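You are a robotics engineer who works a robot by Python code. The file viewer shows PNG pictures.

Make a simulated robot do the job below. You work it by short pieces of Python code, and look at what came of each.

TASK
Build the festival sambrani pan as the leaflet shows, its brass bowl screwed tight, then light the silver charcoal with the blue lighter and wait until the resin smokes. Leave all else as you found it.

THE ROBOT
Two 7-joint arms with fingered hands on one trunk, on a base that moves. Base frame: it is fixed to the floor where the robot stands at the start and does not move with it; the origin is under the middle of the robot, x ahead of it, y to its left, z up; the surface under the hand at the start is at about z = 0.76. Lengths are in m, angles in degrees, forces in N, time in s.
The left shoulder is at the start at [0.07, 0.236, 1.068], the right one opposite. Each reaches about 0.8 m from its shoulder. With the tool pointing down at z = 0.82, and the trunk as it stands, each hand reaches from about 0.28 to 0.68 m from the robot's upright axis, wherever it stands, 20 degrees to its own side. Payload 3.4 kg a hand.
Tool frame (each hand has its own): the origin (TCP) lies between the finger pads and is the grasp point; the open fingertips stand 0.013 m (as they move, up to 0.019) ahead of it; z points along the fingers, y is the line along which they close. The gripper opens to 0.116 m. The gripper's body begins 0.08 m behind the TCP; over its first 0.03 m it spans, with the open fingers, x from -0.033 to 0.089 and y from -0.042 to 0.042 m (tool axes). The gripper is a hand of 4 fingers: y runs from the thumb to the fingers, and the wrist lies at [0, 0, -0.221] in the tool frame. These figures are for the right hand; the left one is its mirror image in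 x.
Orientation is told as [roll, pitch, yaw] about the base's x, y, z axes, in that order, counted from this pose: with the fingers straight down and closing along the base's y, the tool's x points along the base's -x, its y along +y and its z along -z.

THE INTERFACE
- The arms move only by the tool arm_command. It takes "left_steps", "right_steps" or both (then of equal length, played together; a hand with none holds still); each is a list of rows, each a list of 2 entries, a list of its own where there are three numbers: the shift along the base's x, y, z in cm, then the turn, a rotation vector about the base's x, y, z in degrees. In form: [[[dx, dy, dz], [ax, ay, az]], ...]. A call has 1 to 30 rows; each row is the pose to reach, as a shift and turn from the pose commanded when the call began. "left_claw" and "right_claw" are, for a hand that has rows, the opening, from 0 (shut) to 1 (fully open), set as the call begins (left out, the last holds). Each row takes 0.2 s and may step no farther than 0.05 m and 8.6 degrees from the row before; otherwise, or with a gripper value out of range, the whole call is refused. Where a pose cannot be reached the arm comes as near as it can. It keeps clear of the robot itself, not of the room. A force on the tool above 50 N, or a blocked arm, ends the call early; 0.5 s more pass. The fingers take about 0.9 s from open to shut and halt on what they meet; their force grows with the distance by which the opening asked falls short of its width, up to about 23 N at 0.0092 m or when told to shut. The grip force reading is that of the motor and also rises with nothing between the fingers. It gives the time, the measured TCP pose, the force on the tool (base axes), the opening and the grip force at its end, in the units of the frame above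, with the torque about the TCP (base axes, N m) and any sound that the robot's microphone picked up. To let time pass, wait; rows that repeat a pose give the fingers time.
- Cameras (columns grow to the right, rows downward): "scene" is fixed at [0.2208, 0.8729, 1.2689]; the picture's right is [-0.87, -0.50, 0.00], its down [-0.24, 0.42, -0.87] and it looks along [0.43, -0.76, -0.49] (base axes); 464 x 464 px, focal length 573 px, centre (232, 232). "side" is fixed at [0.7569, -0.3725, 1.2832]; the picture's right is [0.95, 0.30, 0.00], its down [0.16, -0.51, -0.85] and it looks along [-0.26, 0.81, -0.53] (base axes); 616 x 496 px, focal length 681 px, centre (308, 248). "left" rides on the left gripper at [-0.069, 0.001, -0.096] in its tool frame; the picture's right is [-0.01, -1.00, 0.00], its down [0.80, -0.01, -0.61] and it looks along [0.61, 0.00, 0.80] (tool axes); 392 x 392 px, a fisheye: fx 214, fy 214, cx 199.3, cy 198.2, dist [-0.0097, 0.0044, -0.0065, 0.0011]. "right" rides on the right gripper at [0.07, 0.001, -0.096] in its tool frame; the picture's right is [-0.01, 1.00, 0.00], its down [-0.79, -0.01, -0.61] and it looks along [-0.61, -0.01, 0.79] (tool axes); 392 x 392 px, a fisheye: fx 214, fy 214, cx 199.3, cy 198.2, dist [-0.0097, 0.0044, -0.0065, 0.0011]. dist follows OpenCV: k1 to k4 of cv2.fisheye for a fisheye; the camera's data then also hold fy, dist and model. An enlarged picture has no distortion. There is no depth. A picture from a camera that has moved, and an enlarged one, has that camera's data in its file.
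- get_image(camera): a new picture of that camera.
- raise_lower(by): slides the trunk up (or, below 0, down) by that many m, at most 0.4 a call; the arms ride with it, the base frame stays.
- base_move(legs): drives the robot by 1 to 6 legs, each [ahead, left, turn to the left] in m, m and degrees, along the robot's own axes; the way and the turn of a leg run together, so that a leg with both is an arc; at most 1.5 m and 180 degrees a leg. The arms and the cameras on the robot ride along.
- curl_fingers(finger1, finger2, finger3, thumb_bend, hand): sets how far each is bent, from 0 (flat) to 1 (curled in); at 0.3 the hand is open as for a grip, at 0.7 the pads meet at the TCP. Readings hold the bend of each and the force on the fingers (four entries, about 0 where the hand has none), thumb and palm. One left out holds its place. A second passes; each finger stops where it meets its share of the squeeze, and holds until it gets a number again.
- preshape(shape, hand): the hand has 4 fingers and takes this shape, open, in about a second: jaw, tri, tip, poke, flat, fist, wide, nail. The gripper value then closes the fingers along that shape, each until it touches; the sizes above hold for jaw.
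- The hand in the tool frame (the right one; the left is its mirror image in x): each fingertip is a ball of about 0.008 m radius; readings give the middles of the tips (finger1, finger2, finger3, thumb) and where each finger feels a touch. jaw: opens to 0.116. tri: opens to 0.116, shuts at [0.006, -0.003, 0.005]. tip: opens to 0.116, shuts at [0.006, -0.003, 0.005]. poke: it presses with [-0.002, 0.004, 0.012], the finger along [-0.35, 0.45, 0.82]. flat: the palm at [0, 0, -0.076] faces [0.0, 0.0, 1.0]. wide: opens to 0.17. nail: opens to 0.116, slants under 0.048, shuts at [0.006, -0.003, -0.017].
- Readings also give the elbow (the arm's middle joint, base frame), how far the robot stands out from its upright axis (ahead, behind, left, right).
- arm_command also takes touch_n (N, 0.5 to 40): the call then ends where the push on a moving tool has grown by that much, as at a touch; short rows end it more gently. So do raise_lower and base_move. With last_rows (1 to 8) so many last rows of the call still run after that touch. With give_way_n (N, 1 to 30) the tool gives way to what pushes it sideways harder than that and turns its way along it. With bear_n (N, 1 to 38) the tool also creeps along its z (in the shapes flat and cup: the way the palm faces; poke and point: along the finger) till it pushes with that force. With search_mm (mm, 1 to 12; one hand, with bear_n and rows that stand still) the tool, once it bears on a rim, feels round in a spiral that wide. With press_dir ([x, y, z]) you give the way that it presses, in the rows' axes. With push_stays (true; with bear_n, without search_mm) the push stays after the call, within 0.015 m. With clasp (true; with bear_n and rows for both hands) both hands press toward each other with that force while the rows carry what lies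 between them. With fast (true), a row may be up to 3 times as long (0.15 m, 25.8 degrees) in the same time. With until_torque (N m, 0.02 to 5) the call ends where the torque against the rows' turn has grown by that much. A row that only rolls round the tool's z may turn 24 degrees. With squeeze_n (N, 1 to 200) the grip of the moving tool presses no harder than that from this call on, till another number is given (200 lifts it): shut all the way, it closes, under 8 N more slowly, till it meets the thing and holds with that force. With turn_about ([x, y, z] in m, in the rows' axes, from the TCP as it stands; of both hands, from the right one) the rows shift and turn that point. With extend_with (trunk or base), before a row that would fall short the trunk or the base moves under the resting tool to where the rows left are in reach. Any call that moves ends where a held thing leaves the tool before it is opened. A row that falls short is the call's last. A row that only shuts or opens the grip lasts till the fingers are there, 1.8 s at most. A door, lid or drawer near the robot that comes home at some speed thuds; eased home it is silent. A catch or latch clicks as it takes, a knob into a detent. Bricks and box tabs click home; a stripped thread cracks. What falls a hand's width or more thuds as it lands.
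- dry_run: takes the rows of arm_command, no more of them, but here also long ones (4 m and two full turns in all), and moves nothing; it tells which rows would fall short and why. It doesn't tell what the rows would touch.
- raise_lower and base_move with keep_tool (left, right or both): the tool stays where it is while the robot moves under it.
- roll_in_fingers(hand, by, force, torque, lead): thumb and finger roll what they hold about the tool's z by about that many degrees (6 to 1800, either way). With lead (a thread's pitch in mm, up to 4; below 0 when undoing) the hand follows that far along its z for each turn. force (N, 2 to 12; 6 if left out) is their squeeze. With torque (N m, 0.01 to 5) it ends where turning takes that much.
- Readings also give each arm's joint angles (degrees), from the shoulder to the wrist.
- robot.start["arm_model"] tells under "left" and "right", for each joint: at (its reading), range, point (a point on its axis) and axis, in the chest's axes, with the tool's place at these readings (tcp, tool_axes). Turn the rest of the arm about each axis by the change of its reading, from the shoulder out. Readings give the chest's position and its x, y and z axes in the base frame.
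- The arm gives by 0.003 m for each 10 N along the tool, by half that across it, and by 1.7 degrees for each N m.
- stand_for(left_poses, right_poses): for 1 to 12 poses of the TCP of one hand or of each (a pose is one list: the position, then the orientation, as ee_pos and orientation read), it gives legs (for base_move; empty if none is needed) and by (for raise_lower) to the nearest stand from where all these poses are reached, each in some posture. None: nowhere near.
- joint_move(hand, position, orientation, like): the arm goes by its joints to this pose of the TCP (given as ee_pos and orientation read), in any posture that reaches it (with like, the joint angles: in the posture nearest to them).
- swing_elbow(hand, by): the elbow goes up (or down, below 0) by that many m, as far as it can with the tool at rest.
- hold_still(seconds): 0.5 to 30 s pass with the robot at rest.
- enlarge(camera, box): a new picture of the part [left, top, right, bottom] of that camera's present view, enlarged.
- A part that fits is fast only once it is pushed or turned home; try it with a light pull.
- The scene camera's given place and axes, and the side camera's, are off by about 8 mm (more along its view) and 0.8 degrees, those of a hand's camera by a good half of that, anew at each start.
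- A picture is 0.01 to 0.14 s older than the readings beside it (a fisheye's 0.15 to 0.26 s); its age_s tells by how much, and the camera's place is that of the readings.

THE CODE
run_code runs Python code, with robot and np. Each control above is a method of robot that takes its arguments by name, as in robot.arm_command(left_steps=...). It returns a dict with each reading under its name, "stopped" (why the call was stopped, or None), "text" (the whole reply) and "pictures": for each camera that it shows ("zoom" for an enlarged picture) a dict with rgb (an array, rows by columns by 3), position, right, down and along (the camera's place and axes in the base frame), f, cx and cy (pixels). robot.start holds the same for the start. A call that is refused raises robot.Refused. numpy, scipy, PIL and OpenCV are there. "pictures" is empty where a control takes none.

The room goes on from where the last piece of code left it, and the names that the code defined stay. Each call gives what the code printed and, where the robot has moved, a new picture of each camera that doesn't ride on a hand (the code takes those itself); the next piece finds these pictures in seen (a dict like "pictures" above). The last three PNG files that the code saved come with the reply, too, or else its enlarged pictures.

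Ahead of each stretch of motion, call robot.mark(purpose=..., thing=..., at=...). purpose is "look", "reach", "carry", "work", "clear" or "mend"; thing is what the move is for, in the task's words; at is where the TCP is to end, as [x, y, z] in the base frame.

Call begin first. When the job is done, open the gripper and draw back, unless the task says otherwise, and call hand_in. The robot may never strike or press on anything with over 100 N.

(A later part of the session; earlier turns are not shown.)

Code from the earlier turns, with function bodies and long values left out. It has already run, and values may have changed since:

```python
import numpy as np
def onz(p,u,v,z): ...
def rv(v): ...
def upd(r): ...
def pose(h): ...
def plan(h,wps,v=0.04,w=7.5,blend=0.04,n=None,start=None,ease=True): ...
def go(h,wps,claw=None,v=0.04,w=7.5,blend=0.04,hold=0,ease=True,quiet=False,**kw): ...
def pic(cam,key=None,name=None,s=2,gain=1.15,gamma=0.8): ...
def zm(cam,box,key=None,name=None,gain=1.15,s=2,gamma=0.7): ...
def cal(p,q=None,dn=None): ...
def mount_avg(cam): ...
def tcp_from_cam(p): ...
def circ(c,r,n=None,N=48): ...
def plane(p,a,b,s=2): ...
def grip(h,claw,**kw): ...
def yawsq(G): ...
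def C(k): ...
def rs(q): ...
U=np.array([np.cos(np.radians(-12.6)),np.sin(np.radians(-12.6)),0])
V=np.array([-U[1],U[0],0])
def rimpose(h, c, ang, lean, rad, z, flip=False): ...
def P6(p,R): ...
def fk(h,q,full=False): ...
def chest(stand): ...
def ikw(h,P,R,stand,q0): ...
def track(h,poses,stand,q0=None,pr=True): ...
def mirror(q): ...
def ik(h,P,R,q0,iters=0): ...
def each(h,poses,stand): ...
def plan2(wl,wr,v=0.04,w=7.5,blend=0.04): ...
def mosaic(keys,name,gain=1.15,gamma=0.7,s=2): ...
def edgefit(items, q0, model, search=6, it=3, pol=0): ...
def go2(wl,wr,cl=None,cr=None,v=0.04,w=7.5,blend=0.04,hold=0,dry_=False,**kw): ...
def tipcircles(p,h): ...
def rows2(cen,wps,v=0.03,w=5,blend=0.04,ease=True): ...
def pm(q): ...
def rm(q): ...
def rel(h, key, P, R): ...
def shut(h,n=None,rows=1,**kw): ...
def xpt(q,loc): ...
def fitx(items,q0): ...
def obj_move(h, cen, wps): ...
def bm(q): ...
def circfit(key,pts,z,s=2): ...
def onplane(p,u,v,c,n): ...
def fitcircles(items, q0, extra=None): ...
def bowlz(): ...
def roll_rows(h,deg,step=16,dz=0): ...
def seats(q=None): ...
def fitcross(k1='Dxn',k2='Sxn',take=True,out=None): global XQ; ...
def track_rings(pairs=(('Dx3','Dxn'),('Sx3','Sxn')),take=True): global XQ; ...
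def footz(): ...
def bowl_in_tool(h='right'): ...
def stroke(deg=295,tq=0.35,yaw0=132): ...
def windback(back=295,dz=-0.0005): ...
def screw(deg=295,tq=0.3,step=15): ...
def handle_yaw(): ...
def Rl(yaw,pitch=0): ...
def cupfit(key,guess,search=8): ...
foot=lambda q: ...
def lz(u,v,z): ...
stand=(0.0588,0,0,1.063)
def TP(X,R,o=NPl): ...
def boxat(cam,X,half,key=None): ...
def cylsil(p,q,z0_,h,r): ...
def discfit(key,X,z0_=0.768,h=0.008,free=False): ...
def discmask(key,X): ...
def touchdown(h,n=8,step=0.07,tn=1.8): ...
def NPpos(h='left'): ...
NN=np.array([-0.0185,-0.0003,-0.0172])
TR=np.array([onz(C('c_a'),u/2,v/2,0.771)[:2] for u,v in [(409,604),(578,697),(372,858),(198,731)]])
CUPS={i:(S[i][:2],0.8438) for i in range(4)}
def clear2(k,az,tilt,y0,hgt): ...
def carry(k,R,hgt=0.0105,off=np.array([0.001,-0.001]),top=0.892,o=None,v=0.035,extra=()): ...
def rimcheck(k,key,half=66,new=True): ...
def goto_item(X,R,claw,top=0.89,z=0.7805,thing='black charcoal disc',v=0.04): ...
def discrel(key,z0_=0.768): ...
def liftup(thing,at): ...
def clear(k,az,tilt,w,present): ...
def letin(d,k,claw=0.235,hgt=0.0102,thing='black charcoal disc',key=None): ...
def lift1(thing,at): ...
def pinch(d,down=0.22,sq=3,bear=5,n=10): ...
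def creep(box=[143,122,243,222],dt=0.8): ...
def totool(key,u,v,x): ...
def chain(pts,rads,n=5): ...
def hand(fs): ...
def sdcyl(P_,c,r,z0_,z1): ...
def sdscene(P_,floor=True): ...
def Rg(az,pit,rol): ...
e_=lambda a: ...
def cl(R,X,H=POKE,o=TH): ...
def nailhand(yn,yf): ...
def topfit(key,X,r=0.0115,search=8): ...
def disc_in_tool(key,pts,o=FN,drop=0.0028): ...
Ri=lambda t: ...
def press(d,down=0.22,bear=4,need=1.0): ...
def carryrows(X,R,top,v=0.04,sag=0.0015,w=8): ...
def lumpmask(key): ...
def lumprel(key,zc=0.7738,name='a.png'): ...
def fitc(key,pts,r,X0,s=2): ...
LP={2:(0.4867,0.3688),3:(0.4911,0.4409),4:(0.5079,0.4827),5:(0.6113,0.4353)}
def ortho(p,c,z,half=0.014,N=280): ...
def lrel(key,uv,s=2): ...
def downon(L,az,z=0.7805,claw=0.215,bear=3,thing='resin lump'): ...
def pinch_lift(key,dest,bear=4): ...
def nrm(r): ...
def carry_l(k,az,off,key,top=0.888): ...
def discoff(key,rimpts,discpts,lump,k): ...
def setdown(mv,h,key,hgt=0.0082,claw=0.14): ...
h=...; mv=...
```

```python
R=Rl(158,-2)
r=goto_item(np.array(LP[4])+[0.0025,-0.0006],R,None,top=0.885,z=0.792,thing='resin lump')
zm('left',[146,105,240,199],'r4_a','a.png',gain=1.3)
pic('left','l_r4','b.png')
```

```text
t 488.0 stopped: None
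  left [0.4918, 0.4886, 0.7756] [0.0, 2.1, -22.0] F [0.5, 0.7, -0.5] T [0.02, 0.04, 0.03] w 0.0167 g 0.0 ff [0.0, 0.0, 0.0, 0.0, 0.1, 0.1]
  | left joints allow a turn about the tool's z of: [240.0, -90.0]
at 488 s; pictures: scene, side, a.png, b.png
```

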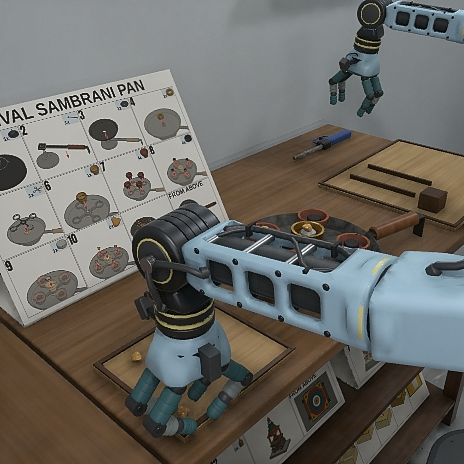

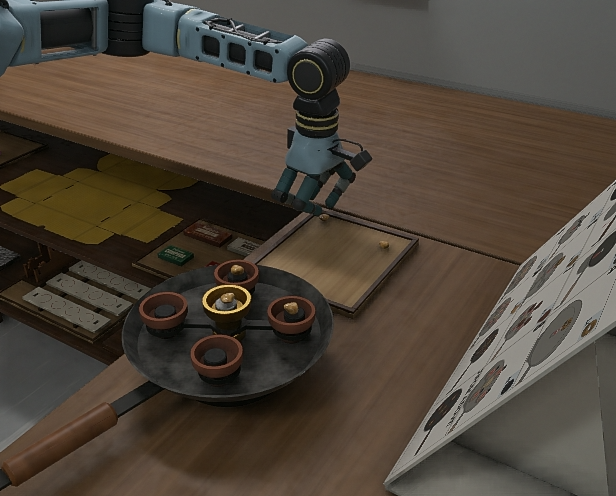

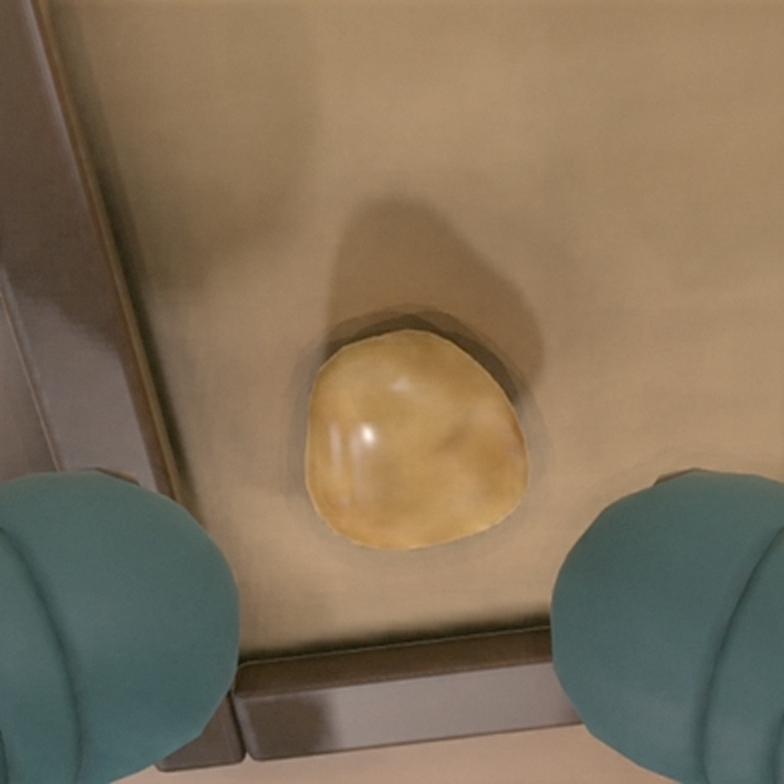

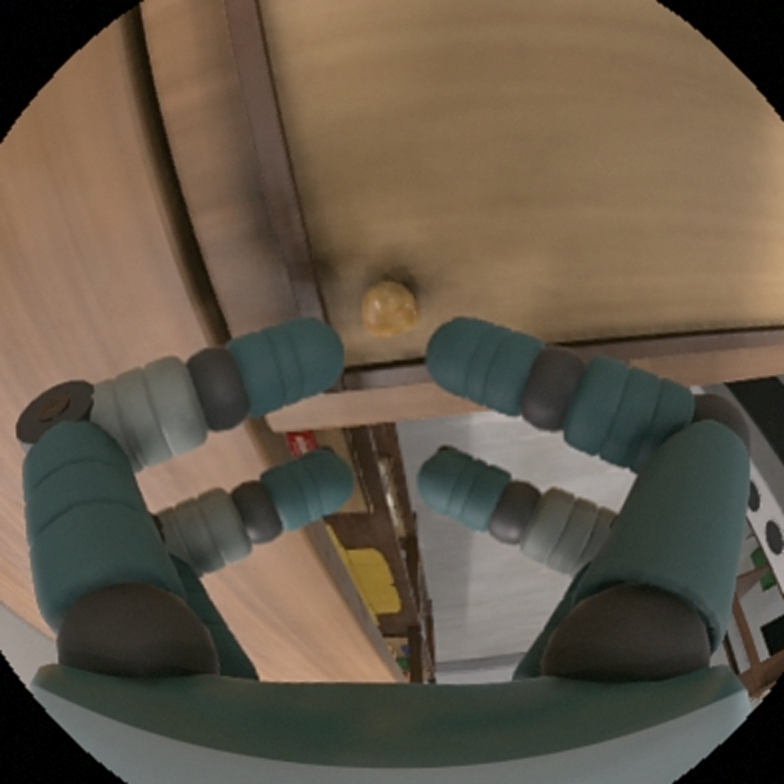

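```python
L,n,o=lrel('r4_a',(411,439));print(L,n,o,'u,v',L[:2]@U[:2],L[:2]@V[:2])
pp=C('r4_a')
for uv,z in(((55,0),0.7685),((130,300),0.7685),((185,490),0.7685),((240,660),0.7685),((550,625),0.7685),((236,695),0.7718),((550,660),0.7718),((250,757),0.7718),((580,720),0.7718),((0,290),0.7718),((55,465),0.7718)):
    X=onz(pp,uv[0]/2,uv[1]/2,z);print(uv,np.round([X[:2]@U[:2]-L[:2]@U[:2],X[:2]@V[:2]-L[:2]@V[:2]],4))
```

```text
[0.5113 0.4801 0.7737] [0.5097 0.481  0.7915] [-0.0024 -0.0003  0.0177] u,v 0.39422574495086715 0.5800663486739217
(55, 0) [0.0258 0.0149]
(130, 300) [0.009  0.0156]
(185, 490) [-0.004   0.0156]
(240, 660) [-0.0177  0.0152]
(550, 625) [-0.0182 -0.0066]
(236, 695) [-0.0183  0.0153]
(550, 660) [-0.0188 -0.0064]
(250, 757) [-0.0238  0.0156]
(580, 720) [-0.0242 -0.0079]
(0, 290) [0.012  0.0219]
(55, 465) [0.0007 0.0222]
at 488 s; pictures: none, as the robot has not moved
```

```python
az=157;R=Rl(az,-2);ax=e_(az+90);L0=L[:2]+0.0013*e_(az)
zt=0.7775
P=lambda s,h:(TP([*(L0+s*ax),zt+h],R,NN),R)
robot.mark(purpose='reach',thing='resin lump',at=list(P(0.0098,0)[0]))
r=go('left',[P(0.0025,0.012),P(0.003,0.0052),P(0.0065,0.0035),P(0.0098,0.0022)],claw=0.17,v=0.006,w=6,blend=0.001)
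r=press([0,0],down=0.25,bear=3,need=0.0)
print(r['left_fingertips'],r.get('left_touch'))
zm('left',[153,132,233,212],'r4_td','a.png',gain=1.3)
```

```text
t 489.3 stopped: None
  left [0.4904, 0.4799, 0.7612] [-0.2, 1.9, -22.7] F [0.4, 0.1, -0.5] T [0.05, 0.0, 0.01] w 0.0203 g 0.2 ff [0.0, 0.0, 0.1, 0.0, 0.0, 0.1]
  | left joints allow a turn about the tool's z of: [250.0, -90.0]
t 490.7 stopped: None
  left [0.4896, 0.4796, 0.7589] [-0.2, 1.7, -22.8] F [0.8, -0.9, 5.1] T [-0.09, -0.12, -0.03] w 0.0202 g 0.1 ff [1.5, 0.1, 0.0, 0.0, 4.4, 0.0]
  | left joints allow a turn about the tool's z of: [250.0, -90.0]
[[-0.0191, 0.018, -0.0181], [0.0191, 0.0178, -0.0175], [0.0193, -0.0182, -0.0182], [-0.0182, -0.0182, -0.0175]] [[-0.0234, 0.0151, -0.01], None, None, [-0.0227, -0.0153, -0.0095]]
at 491 s; pictures: scene, side, a.png
```

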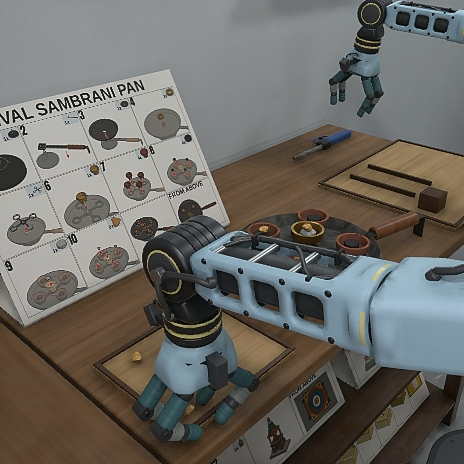

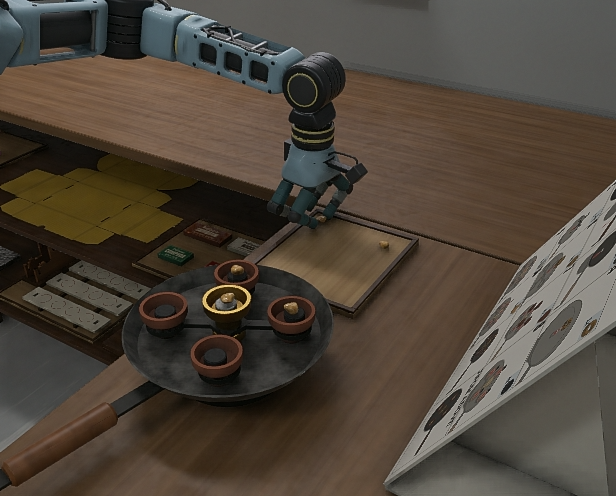

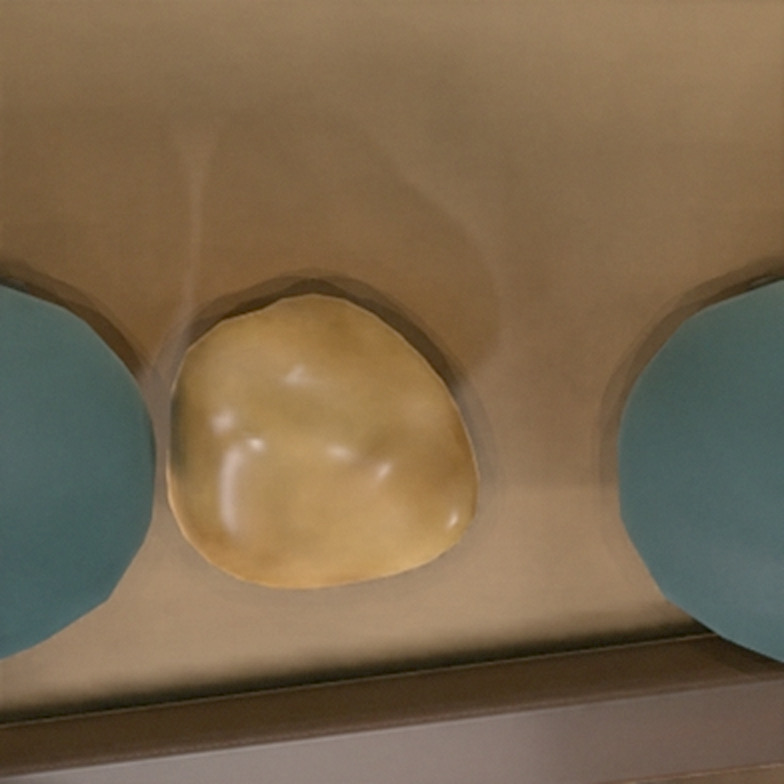

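```python
r=pinch_lift('r4',TP([*CUPS[2][0],0.851],Rl(160,-2),NN))
```

```text
t 491.7 stopped: None
  left [0.4893, 0.4796, 0.759] [0.1, 1.7, -22.7] F [0.2, -0.7, 2.6] T [-0.02, -0.11, 0.0] w 0.0075 g 0.9 ff [3.0, 0.0, 0.0, 0.1, 1.6, 0.0]
  | left joints allow a turn about the tool's z of: [250.0, -90.0]
t 492.2 stopped: None
  left [0.4891, 0.4796, 0.7584] [0.1, 1.8, -22.8] F [0.6, -0.5, 2.9] T [-0.03, -0.03, 0.03] w 0.0067 g 4.8 ff [3.4, 0.1, 0.1, 0.0, 4.1, 0.0]
  | left joints allow a turn about the tool's z of: [250.0, -90.0]
[[-0.0191, 0.012, -0.0181], [0.0192, 0.0072, -0.019], [0.019, -0.0056, -0.0196], [-0.0184, -0.0116, -0.0183]] [[-0.0192, 0.0071, -0.0146], None, None, [-0.02, -0.0077, -0.014]]
t 493.0 stopped: None
  left [0.4896, 0.4794, 0.7643] [0.0, 2.0, -22.7] F [0.0, -0.3, -0.1] T [-0.01, -0.01, 0.02] w 0.0062 g 5.5 ff [2.8, 0.0, 0.0, 0.0, 2.9, 0.0]
  | left joints allow a turn about the tool's z of: [250.0, -90.0]
[[-0.0191, 0.012, -0.0181], [0.0192, 0.0072, -0.019], [0.019, -0.0056, -0.0196], [-0.0184, -0.0116, -0.0183]] [[-0.0182, 0.0062, -0.016], None, None, [-0.0197, -0.0053, -0.016]]
  normal x 9 down 20
  normal x -12 down 20
at 493 s; pictures: scene, side, a.png, b.png
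```

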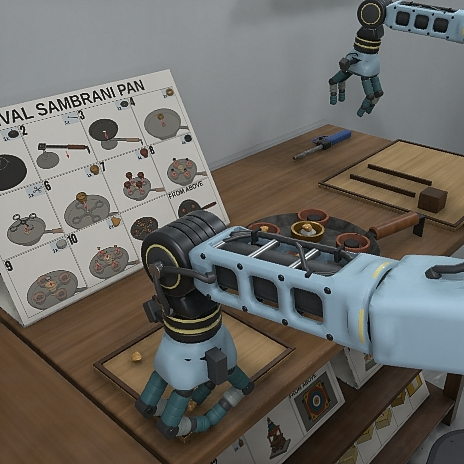

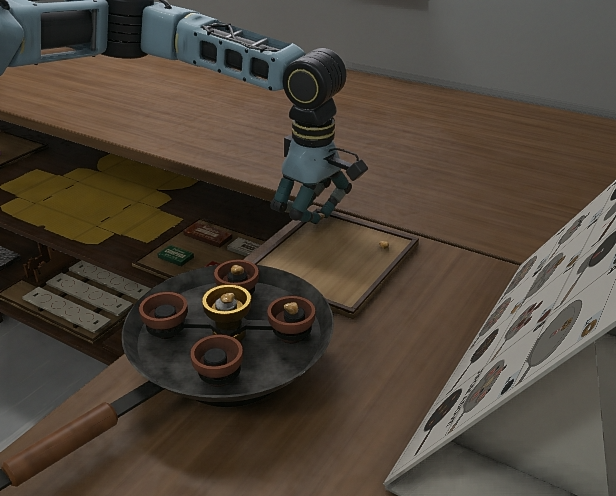

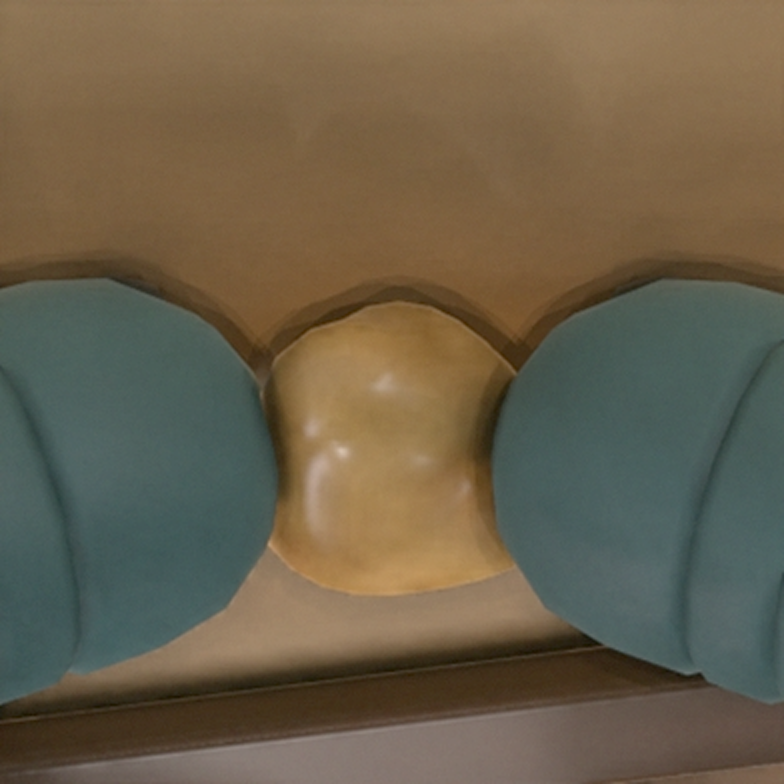

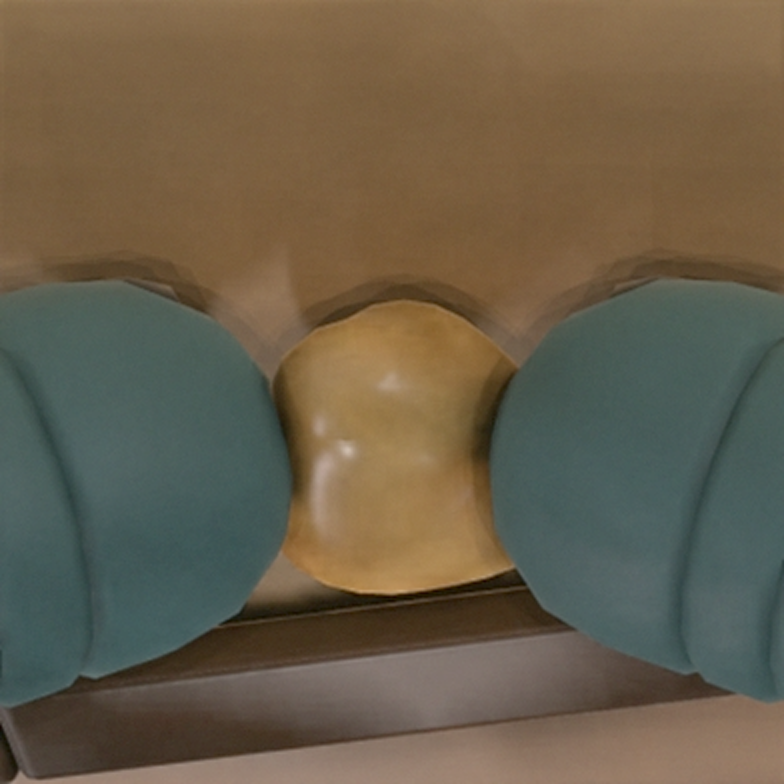

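```python
print(clear2(2,160,2,0.017,0.008))
r=carry_l(2,160,(0.003,-0.0006),'r4_c',top=0.882)
```

```text
(7.4, '2')
t 497.0 stopped: None
  left [0.419, 0.1401, 0.8385] [-0.3, 1.9, -20.3] F [-0.3, -0.1, -0.1] T [-0.01, 0.02, 0.0] w 0.0048 g 4.7 ff [3.2, 0.1, 0.1, 0.0, 2.9, 0.0]
  | left joints allow a turn about the tool's z of: [310.0, -30.0]
[(5, 5), (-2, 23)] gap 0.0239
[0.4374 0.1344 0.8553]
at 497 s; pictures: scene, side, a.png
```

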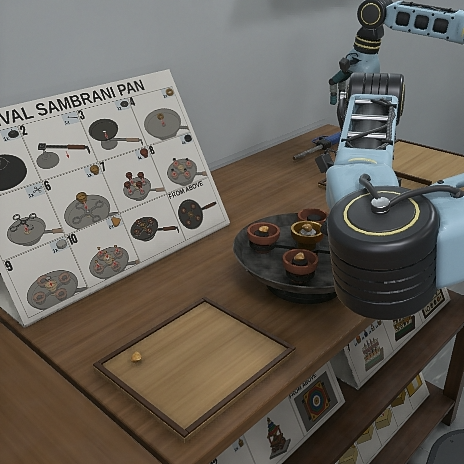

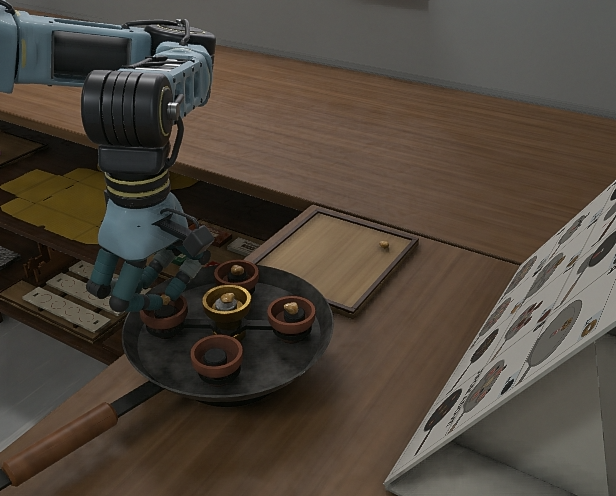

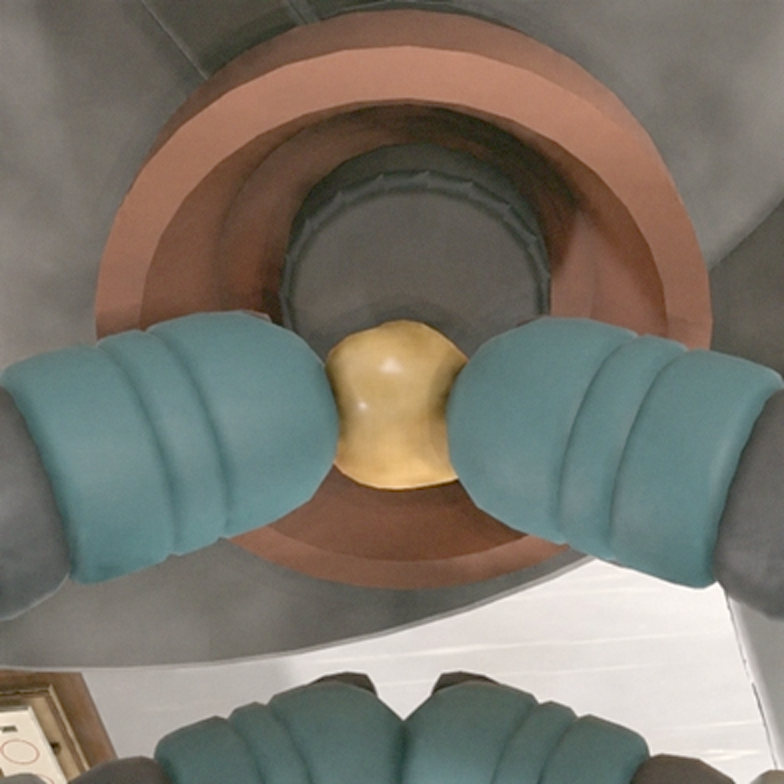

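```python
mv,h=discoff('r4_c',[(96,320),(140,178),(712,325),(668,180),(400,588),(232,540),(570,548),(400,46)],[(282,295),(415,171),(550,298),(315,208),(515,206)],(396,405),2)
mv=mv-0.0006*e_(160)
if np.linalg.norm(mv)<0.005: setdown(mv,h,'r4_rel',hgt=0.0085)
```

```text
rim [0.4362 0.1339 0.8437] [ 0.03 -0.06 -0.06 -0.02 -0.01 -0.03  0.07  0.07] 
disc [0.4383 0.1323 0.0114] n [0.4373 0.1333 0.8549] lump [0.4373 0.1343 0.8514] 
move [ 0.0009 -0.002 ] height 0.011201279911711493 disc-cup [ 0.002  -0.0016]
t 497.8 stopped: None
  left [0.4201, 0.1371, 0.8356] [0.0, 1.9, -20.4] F [0.1, 0.6, 0.0] T [0.0, -0.03, 0.0] w 0.0047 g 5.9 ff [3.5, 0.0, 0.0, 0.0, 3.4, 0.1]
  | left joints allow a turn about the tool's z of: [310.0, -30.0]
[0.4385 0.1309 0.8526]
t 498.8 stopped: None
  left [0.4202, 0.1371, 0.8357] [0.2, 1.8, -20.4] F [0.1, 0.0, 0.4] T [0.01, -0.01, -0.02] w 0.0166 g 0.0 ff [0.1, 0.0, 0.0, 0.1, 0.0, 0.0]
  | left joints allow a turn about the tool's z of: [310.0, -30.0]
  tips [[-0.0191, 0.0168, -0.0167], [0.0192, 0.0151, -0.0171], [0.0187, -0.0141, -0.0181], [-0.0191, -0.0161, -0.017]]
at 499 s; pictures: scene, side, a.png
```

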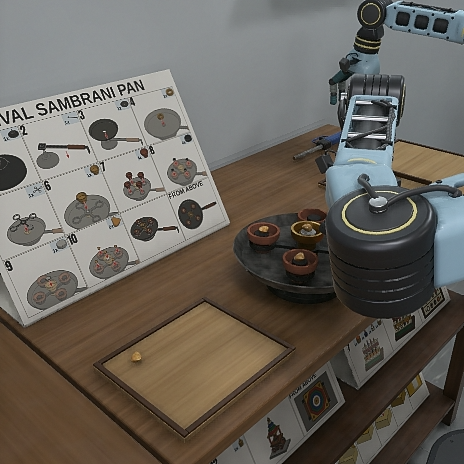

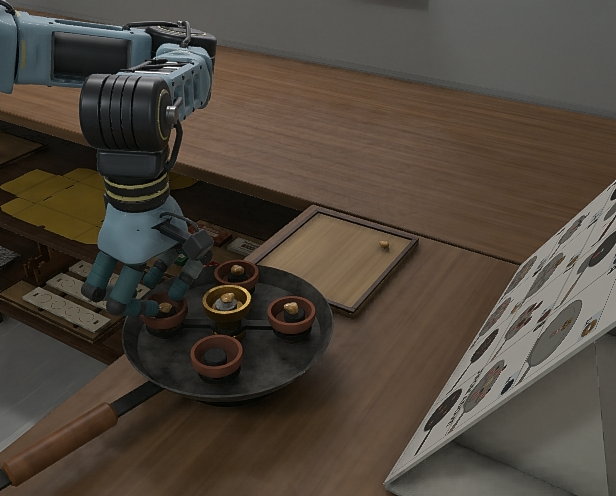

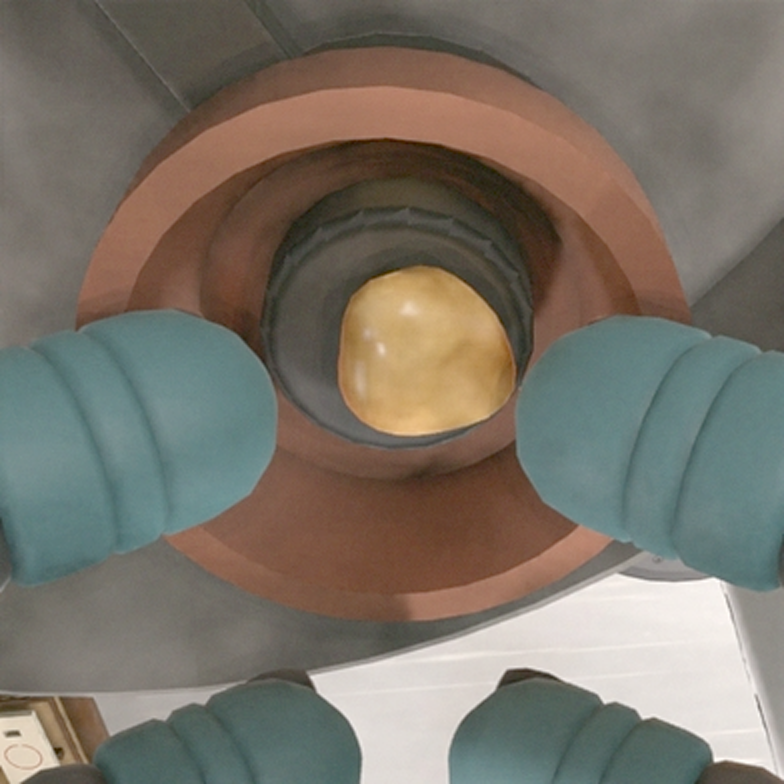

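```python
X5=np.array([*(np.array(LP[5])+[-0.0007,-0.0013]),0.790]);R5=Rl(-78,-2)
robot.mark(purpose='reach',thing='resin lump',at=list(TP(X5-[0,0,0.013],R5,NN)))
p,Ra=pose('left');n0=p+Ra@NN
w1=[(TP(n0+[0,0,0.022],Ra,NN),Ra),(TP([0.445,0.16,0.895],Rl(145,-2),NN),Rl(145,-2)),(TP([0.485,0.24,0.898],Rl(90,-2),NN),Rl(90,-2)),(TP([0.525,0.305,0.89],Rl(35,-2),NN),Rl(35,-2))]
w2=[(TP([0.57,0.375,0.862],Rl(-25,-2),NN),Rl(-25,-2)),(TP(X5+[0,0,0.028],R5,NN),R5),(TP(X5,R5,NN),R5)]
rows1=plan('left',w1,0.04,13,0.02,ease=False);print(len(rows1))
print(robot.dry_run(left_steps=rows1)['text'][:600])
print(track('left',w1+w2,stand) if False else '')
```

```text
11
every row is in reach
left fingertips at the last pose, as now bent (base frame): [[0.535, 0.291, 0.89], [0.564, 0.315, 0.893], [0.547, 0.339, 0.893], [0.516, 0.318, 0.891]]
at 499 s; pictures: scene, side
```

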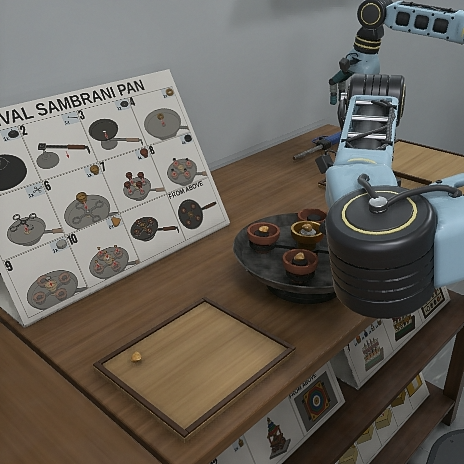

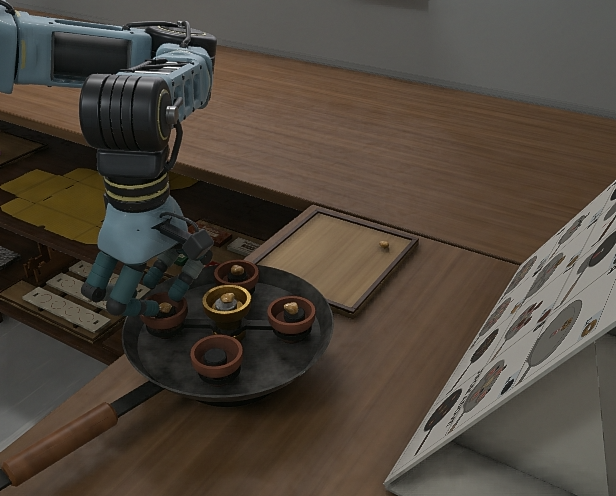

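```python
r=go('left',w1,v=0.04,w=8.2,blend=0.02,quiet=True)
if r['stopped'] is None:
    r=go('left',w2,v=0.04,w=8.2,blend=0.02,hold=1)
zm('left',[153,120,233,200],'r5_a','a.png',gain=1.3)
```

```text
t 507.2 stopped: None
  left [0.6141, 0.4153, 0.7734] [0.3, 1.7, 101.7] F [0.0, -0.6, -0.6] T [0.0, 0.04, 0.02] w 0.0166 g 0.0 ff [0.1, 0.0, 0.0, 0.1, 0.0, 0.0]
  | left joints allow a turn about the tool's z of: [10.0, -330.0]
at 507 s; pictures: scene, side, a.png
```

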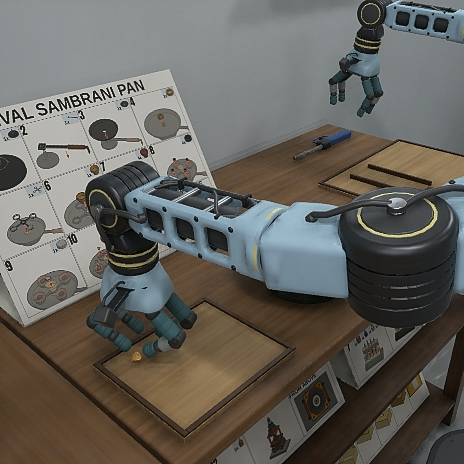

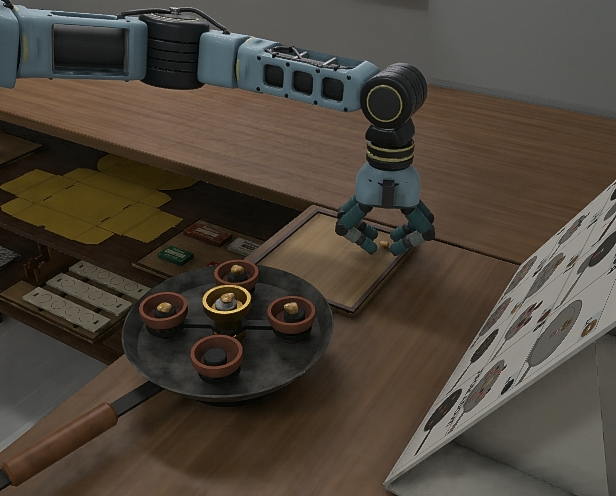

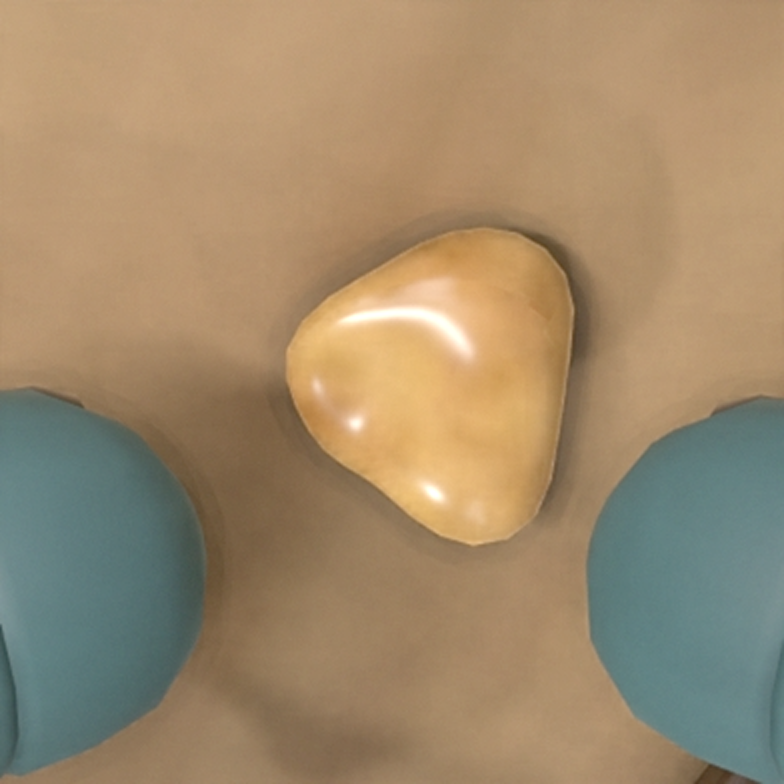

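```python
L,n,o=lrel('r5_a',(440,386));print(L,n,o,'u,v',L[:2]@U[:2],L[:2]@V[:2])
p=zm('left',[140,120,290,270],'r5_w','a.png',gain=1.3)
print('far rim u',np.array(TR[0])[:2]@U[:2],np.array(TR[3])[:2]@U[:2])
```

```text
[0.6116 0.4345 0.7737] [0.6102 0.4335 0.7907] [-0.0013 -0.0016  0.017 ] u,v 0.5021331033806954 0.5574445434722208
far rim u 0.5238525890998297 0.5282767076483392
at 507 s; pictures: a.png
```

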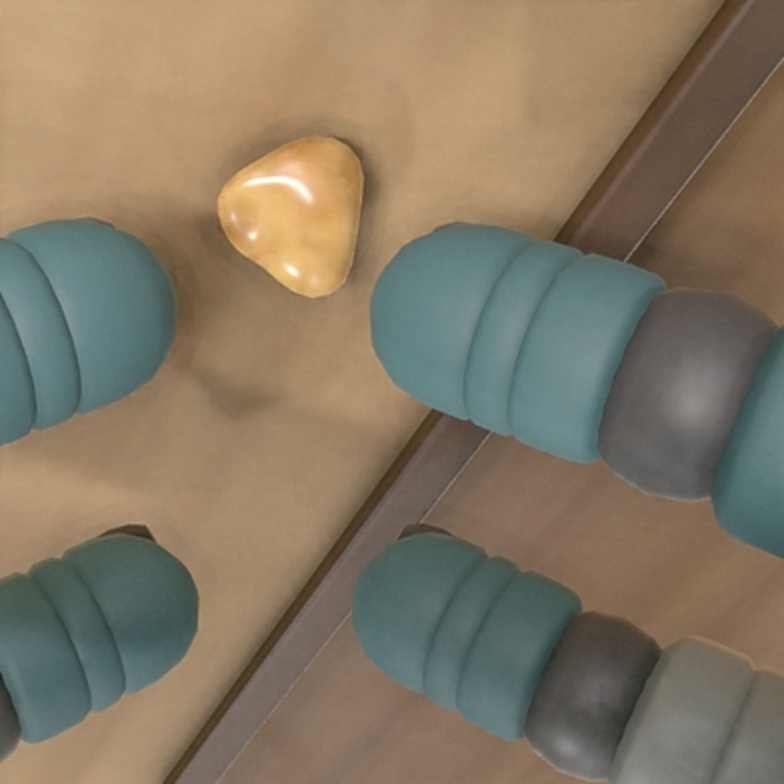

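```python
pp=C('r5_w');A_=[]
for uv in((722,0),(556,240),(430,410),(163,783)):
    X=onz(pp,uv[0]/2,uv[1]/2,0.7685);A_.append(X[:2]);print(uv,np.round([X[:2]@U[:2]-L[:2]@U[:2],X[:2]@V[:2]-L[:2]@V[:2]],4))
tdir=(A_[0]-A_[-1])/np.linalg.norm(A_[0]-A_[-1]);nr=np.array([tdir[1],-tdir[0]]);print(nr)
for az in(-78,-83,-87):
    R=Rl(az,-2)
    for s in(0,0.006,0.009,0.012):
        n1=np.array([*(L[:2]-s*e_(az+90)),0.7775]);T=TP(n1,R,NN)
        out=[]
        for x in(-0.0187,0.019):
            P_=T+R@np.array([x,-0.0172,-0.0175]);out.append(round(float((A_[1]-P_[:2])@nr)*1000,1))
        print(az,s,out)
```

```text
(722, 0) [0.027  0.0333]
(556, 240) [0.0273 0.0064]
(430, 410) [ 0.0266 -0.0193]
(163, 783) [ 0.0257 -0.111 ]
[ 0.9739 -0.2271]
-78 0 [12.0, -4.0]
-78 0.006 [17.4, 1.4]
-78 0.009 [20.2, 4.2]
-78 0.012 [22.9, 6.9]
-83 0 [11.4, -1.5]
-83 0.006 [17.1, 4.1]
-83 0.009 [19.9, 6.9]
-83 0.012 [22.7, 9.7]
-87 0 [11.0, 0.6]
-87 0.006 [16.8, 6.3]
-87 0.009 [19.7, 9.2]
-87 0.012 [22.6, 12.1]
at 507 s; pictures: none, as the robot has not moved
```

```python
az=-84;R=Rl(az,-2);ax=-e_(az+90);L0=L[:2]+0.0009*e_(az)
P=lambda s,h:(TP([*(L0+s*ax),zt+h],R,NN),R)
robot.mark(purpose='reach',thing='resin lump',at=list(P(0.008,0)[0]))
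r=go('left',[P(0.001,0.011),P(0.002,0.005),P(0.005,0.0033),P(0.008,0.0022)],claw=0.17,v=0.006,w=4,blend=0.001)
r=press([0,0],down=0.25,bear=3,need=0.0)
print(r['left_fingertips'],r.get('left_touch'))
zm('left',[153,132,233,212],'r5_td','a.png',gain=1.3)
```

```text
t 508.8 stopped: None
  left [0.6052, 0.4127, 0.7635] [-0.2, 2.2, 96.0] F [-0.1, -0.1, 0.3] T [-0.01, -0.02, 0.03] w 0.0195 g 0.0 ff [0.0, 0.0, 0.0, 0.1, 0.1, 0.0]
  | left joints allow a turn about the tool's z of: [0.0, -340.0]
t 509.8 stopped: None
  left [0.6062, 0.411, 0.7603] [-0.3, 2.2, 96.0] F [1.3, -0.3, 3.7] T [0.06, 0.04, -0.03] w 0.0197 g 0.0 ff [1.2, 0.0, 0.0, 0.0, 2.4, 0.0]
  | left joints allow a turn about the tool's z of: [0.0, -340.0]
[[-0.0188, 0.0182, -0.0166], [0.019, 0.0178, -0.0169], [0.0192, -0.0174, -0.0169], [-0.0188, -0.0186, -0.0173]] [[-0.0235, 0.0148, -0.008], None, None, [-0.0226, -0.0162, -0.0079]]
at 510 s; pictures: scene, side, a.png
```

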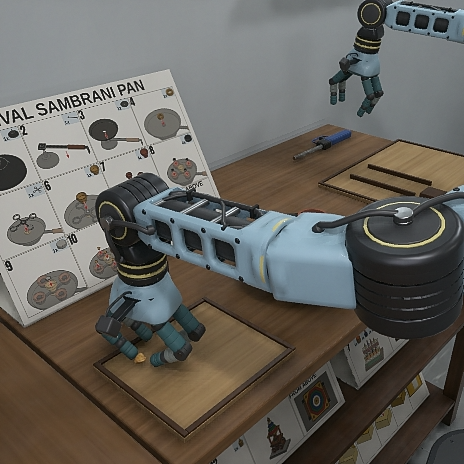

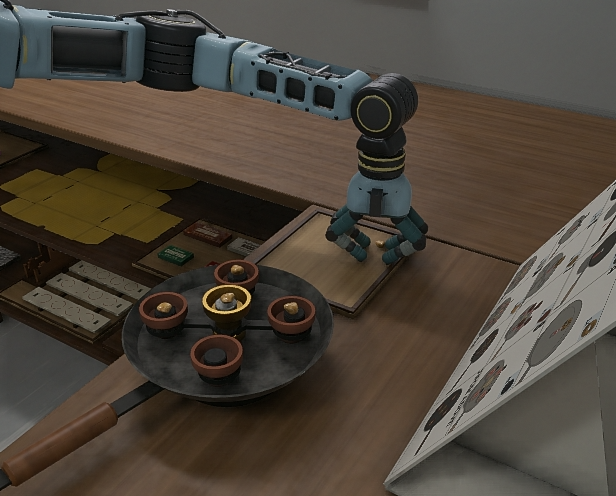

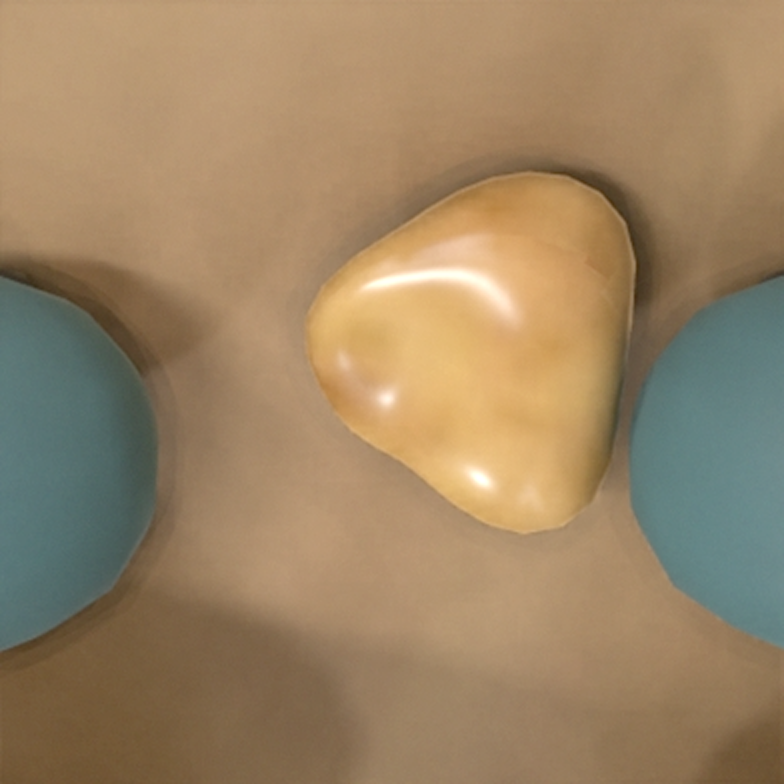

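```python
d=(-0.0040*e_(-84)+0.0012*e_(6))*100
rows=[[[d[0]*0.6,d[1]*0.45,0.22],[0,0,0]],[[d[0],d[1],0.2],[0,0,0]],[[d[0],d[1],0.05],[0,0,0]],[[d[0],d[1],-0.02],[0,0,0]],[[d[0],d[1],-0.02],[0,0,0]]]
rows=[[[float(x) for x in a],b] for a,b in rows]
r=upd(robot.arm_command(left_steps=rows[:2]));
r=press([0,0],down=0.2,bear=3,need=0.0)
zm('left',[153,132,233,212],'r5_td2','a.png',gain=1.3)
```

```text
t 511.8 stopped: None
  left [0.6046, 0.415, 0.7593] [-0.3, 1.9, 96.0] F [0.2, 0.1, 3.8] T [0.09, -0.02, 0.0] w 0.0199 g 0.1 ff [1.5, 0.0, 0.2, 0.0, 2.3, 0.0]
  | left joints allow a turn about the tool's z of: [0.0, -340.0]
at 512 s; pictures: scene, side, a.png
```

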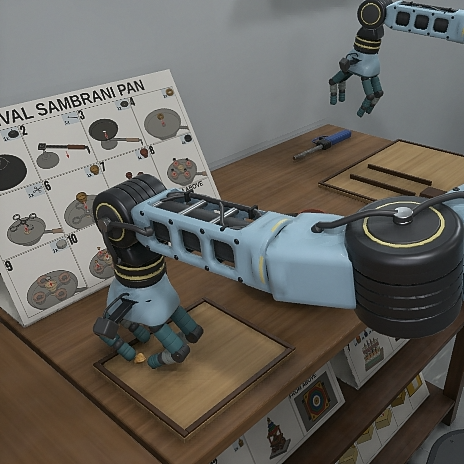

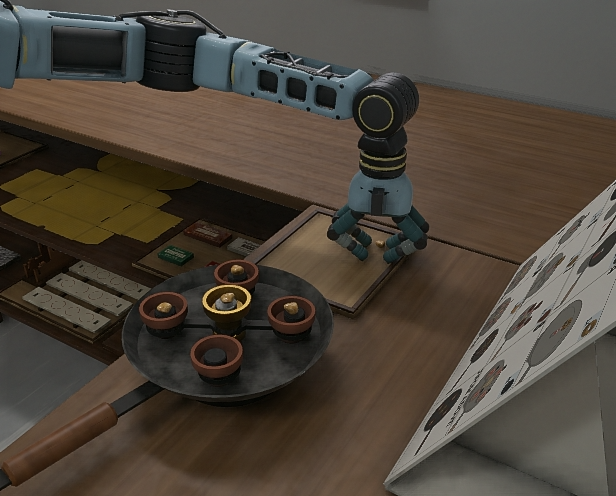

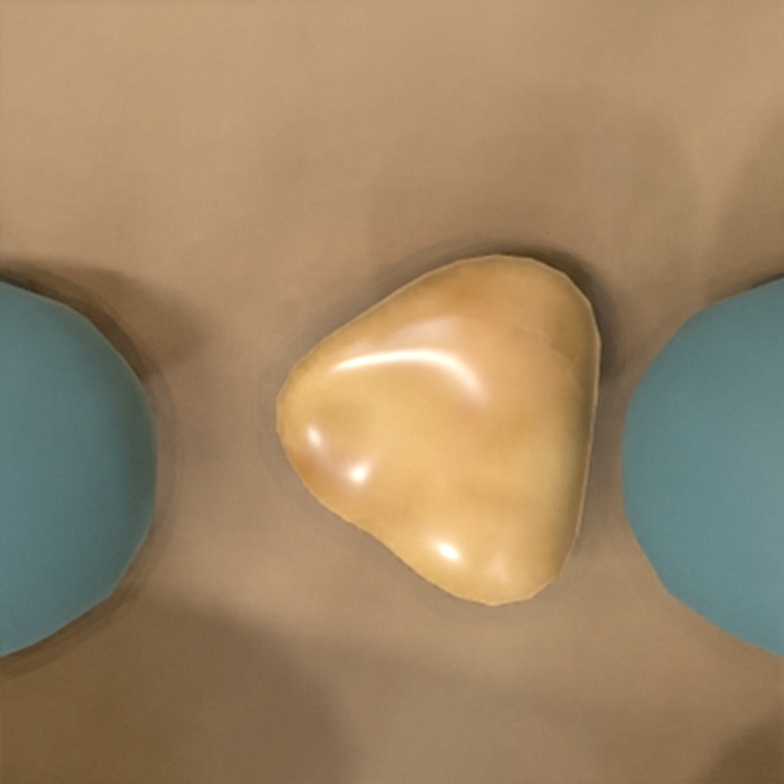

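```python
r=pinch_lift('r5',TP([*CUPS[3][0],0.851],Rl(-65,-2),NN))
```

```text
t 512.7 stopped: None
  left [0.6043, 0.4153, 0.759] [-0.2, 2.0, 96.0] F [-0.6, 0.3, 3.3] T [0.09, 0.01, 0.0] w 0.0068 g 2.7 ff [2.6, 0.0, 0.0, 0.1, 1.5, 0.0]
  | left joints allow a turn about the tool's z of: [0.0, -340.0]
[[-0.019, 0.0131, -0.0183], [0.0195, 0.0079, -0.0172], [0.0194, -0.0076, -0.017], [-0.0194, -0.0131, -0.0177]] [[-0.0214, 0.0091, -0.0111], None, None, [-0.0205, -0.0074, -0.0122]]
t 513.5 stopped: None
  left [0.606, 0.4166, 0.7667] [-0.2, 2.0, 96.1] F [-0.2, 0.3, 0.2] T [0.02, -0.01, 0.01] w 0.0054 g 4.7 ff [3.5, 0.1, 0.0, 0.0, 3.6, 0.0]
  | left joints allow a turn about the tool's z of: [0.0, -340.0]
[[-0.019, 0.0131, -0.0183], [0.0195, 0.0061, -0.0187], [0.0184, -0.0059, -0.0185], [-0.0188, -0.0109, -0.0187]] [[-0.0189, 0.0064, -0.0162], None, None, [-0.0193, -0.0053, -0.0152]]
  normal x 1 down 17
  normal x -5 down 32
at 513 s; pictures: scene, side, a.png, b.png
```

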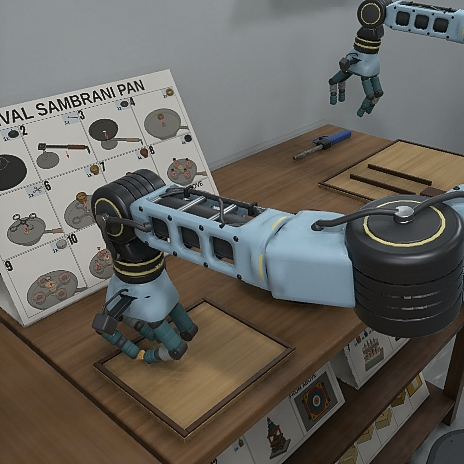

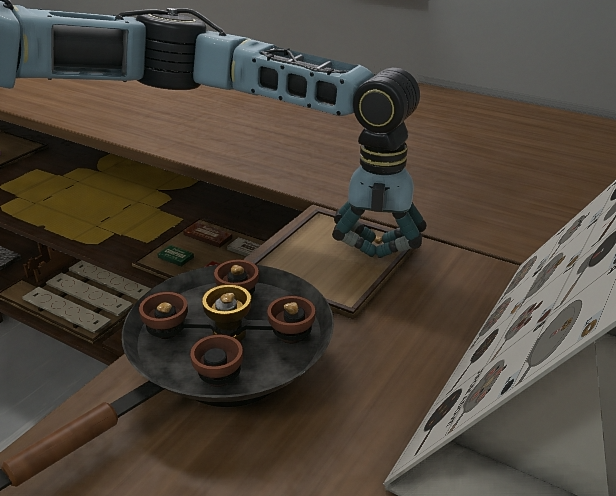

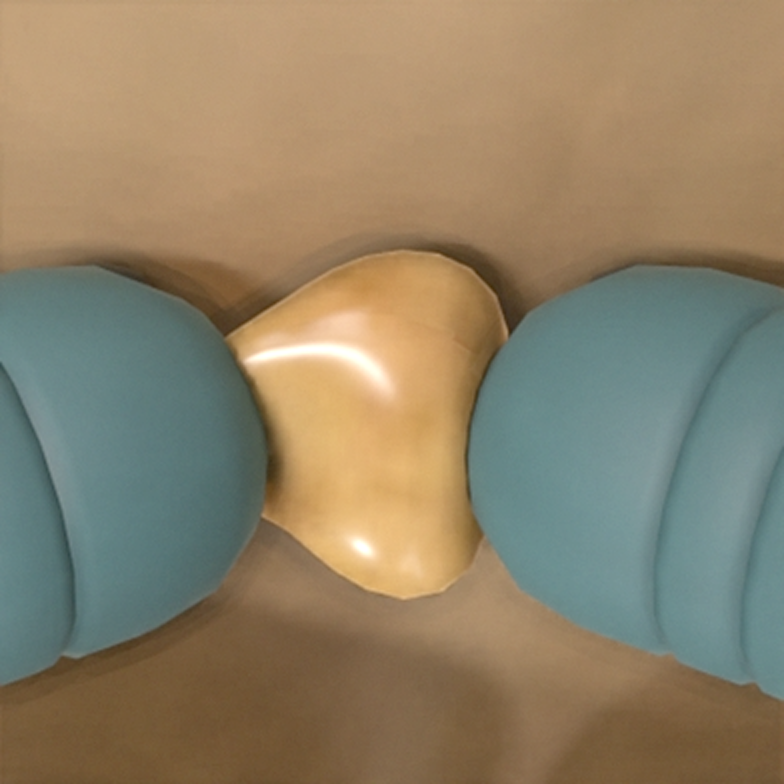

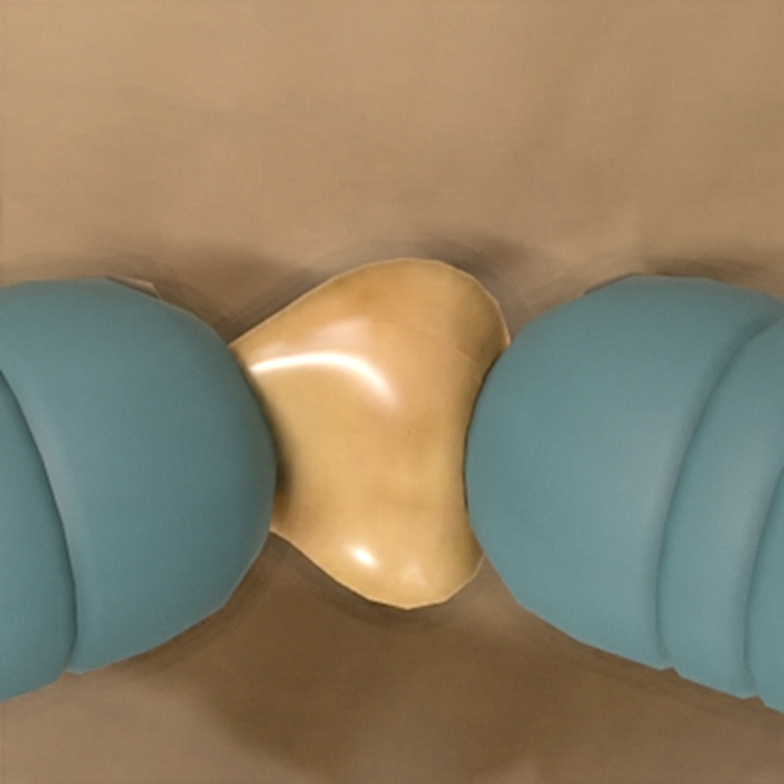

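```python
print(clear2(3,-65,2,0.017,0.008))
r=carry_l(3,-65,(-0.0007,-0.0013),'r5_c',top=0.89)
```

```text
(7.4, '3')
t 517.8 stopped: None
  left [0.5248, 0.0655, 0.8375] [0.2, 2.3, 114.9] F [-0.5, 1.0, 0.2] T [-0.04, -0.06, 0.01] w 0.005 g 4.6 ff [3.3, 0.0, 0.1, 0.0, 3.3, 0.1]
  | left joints allow a turn about the tool's z of: [80.0, -260.0]
[(-7, 17), (0, 16)] gap 0.0236
[0.5158 0.0828 0.8549]
at 518 s; pictures: scene, side, a.png
```

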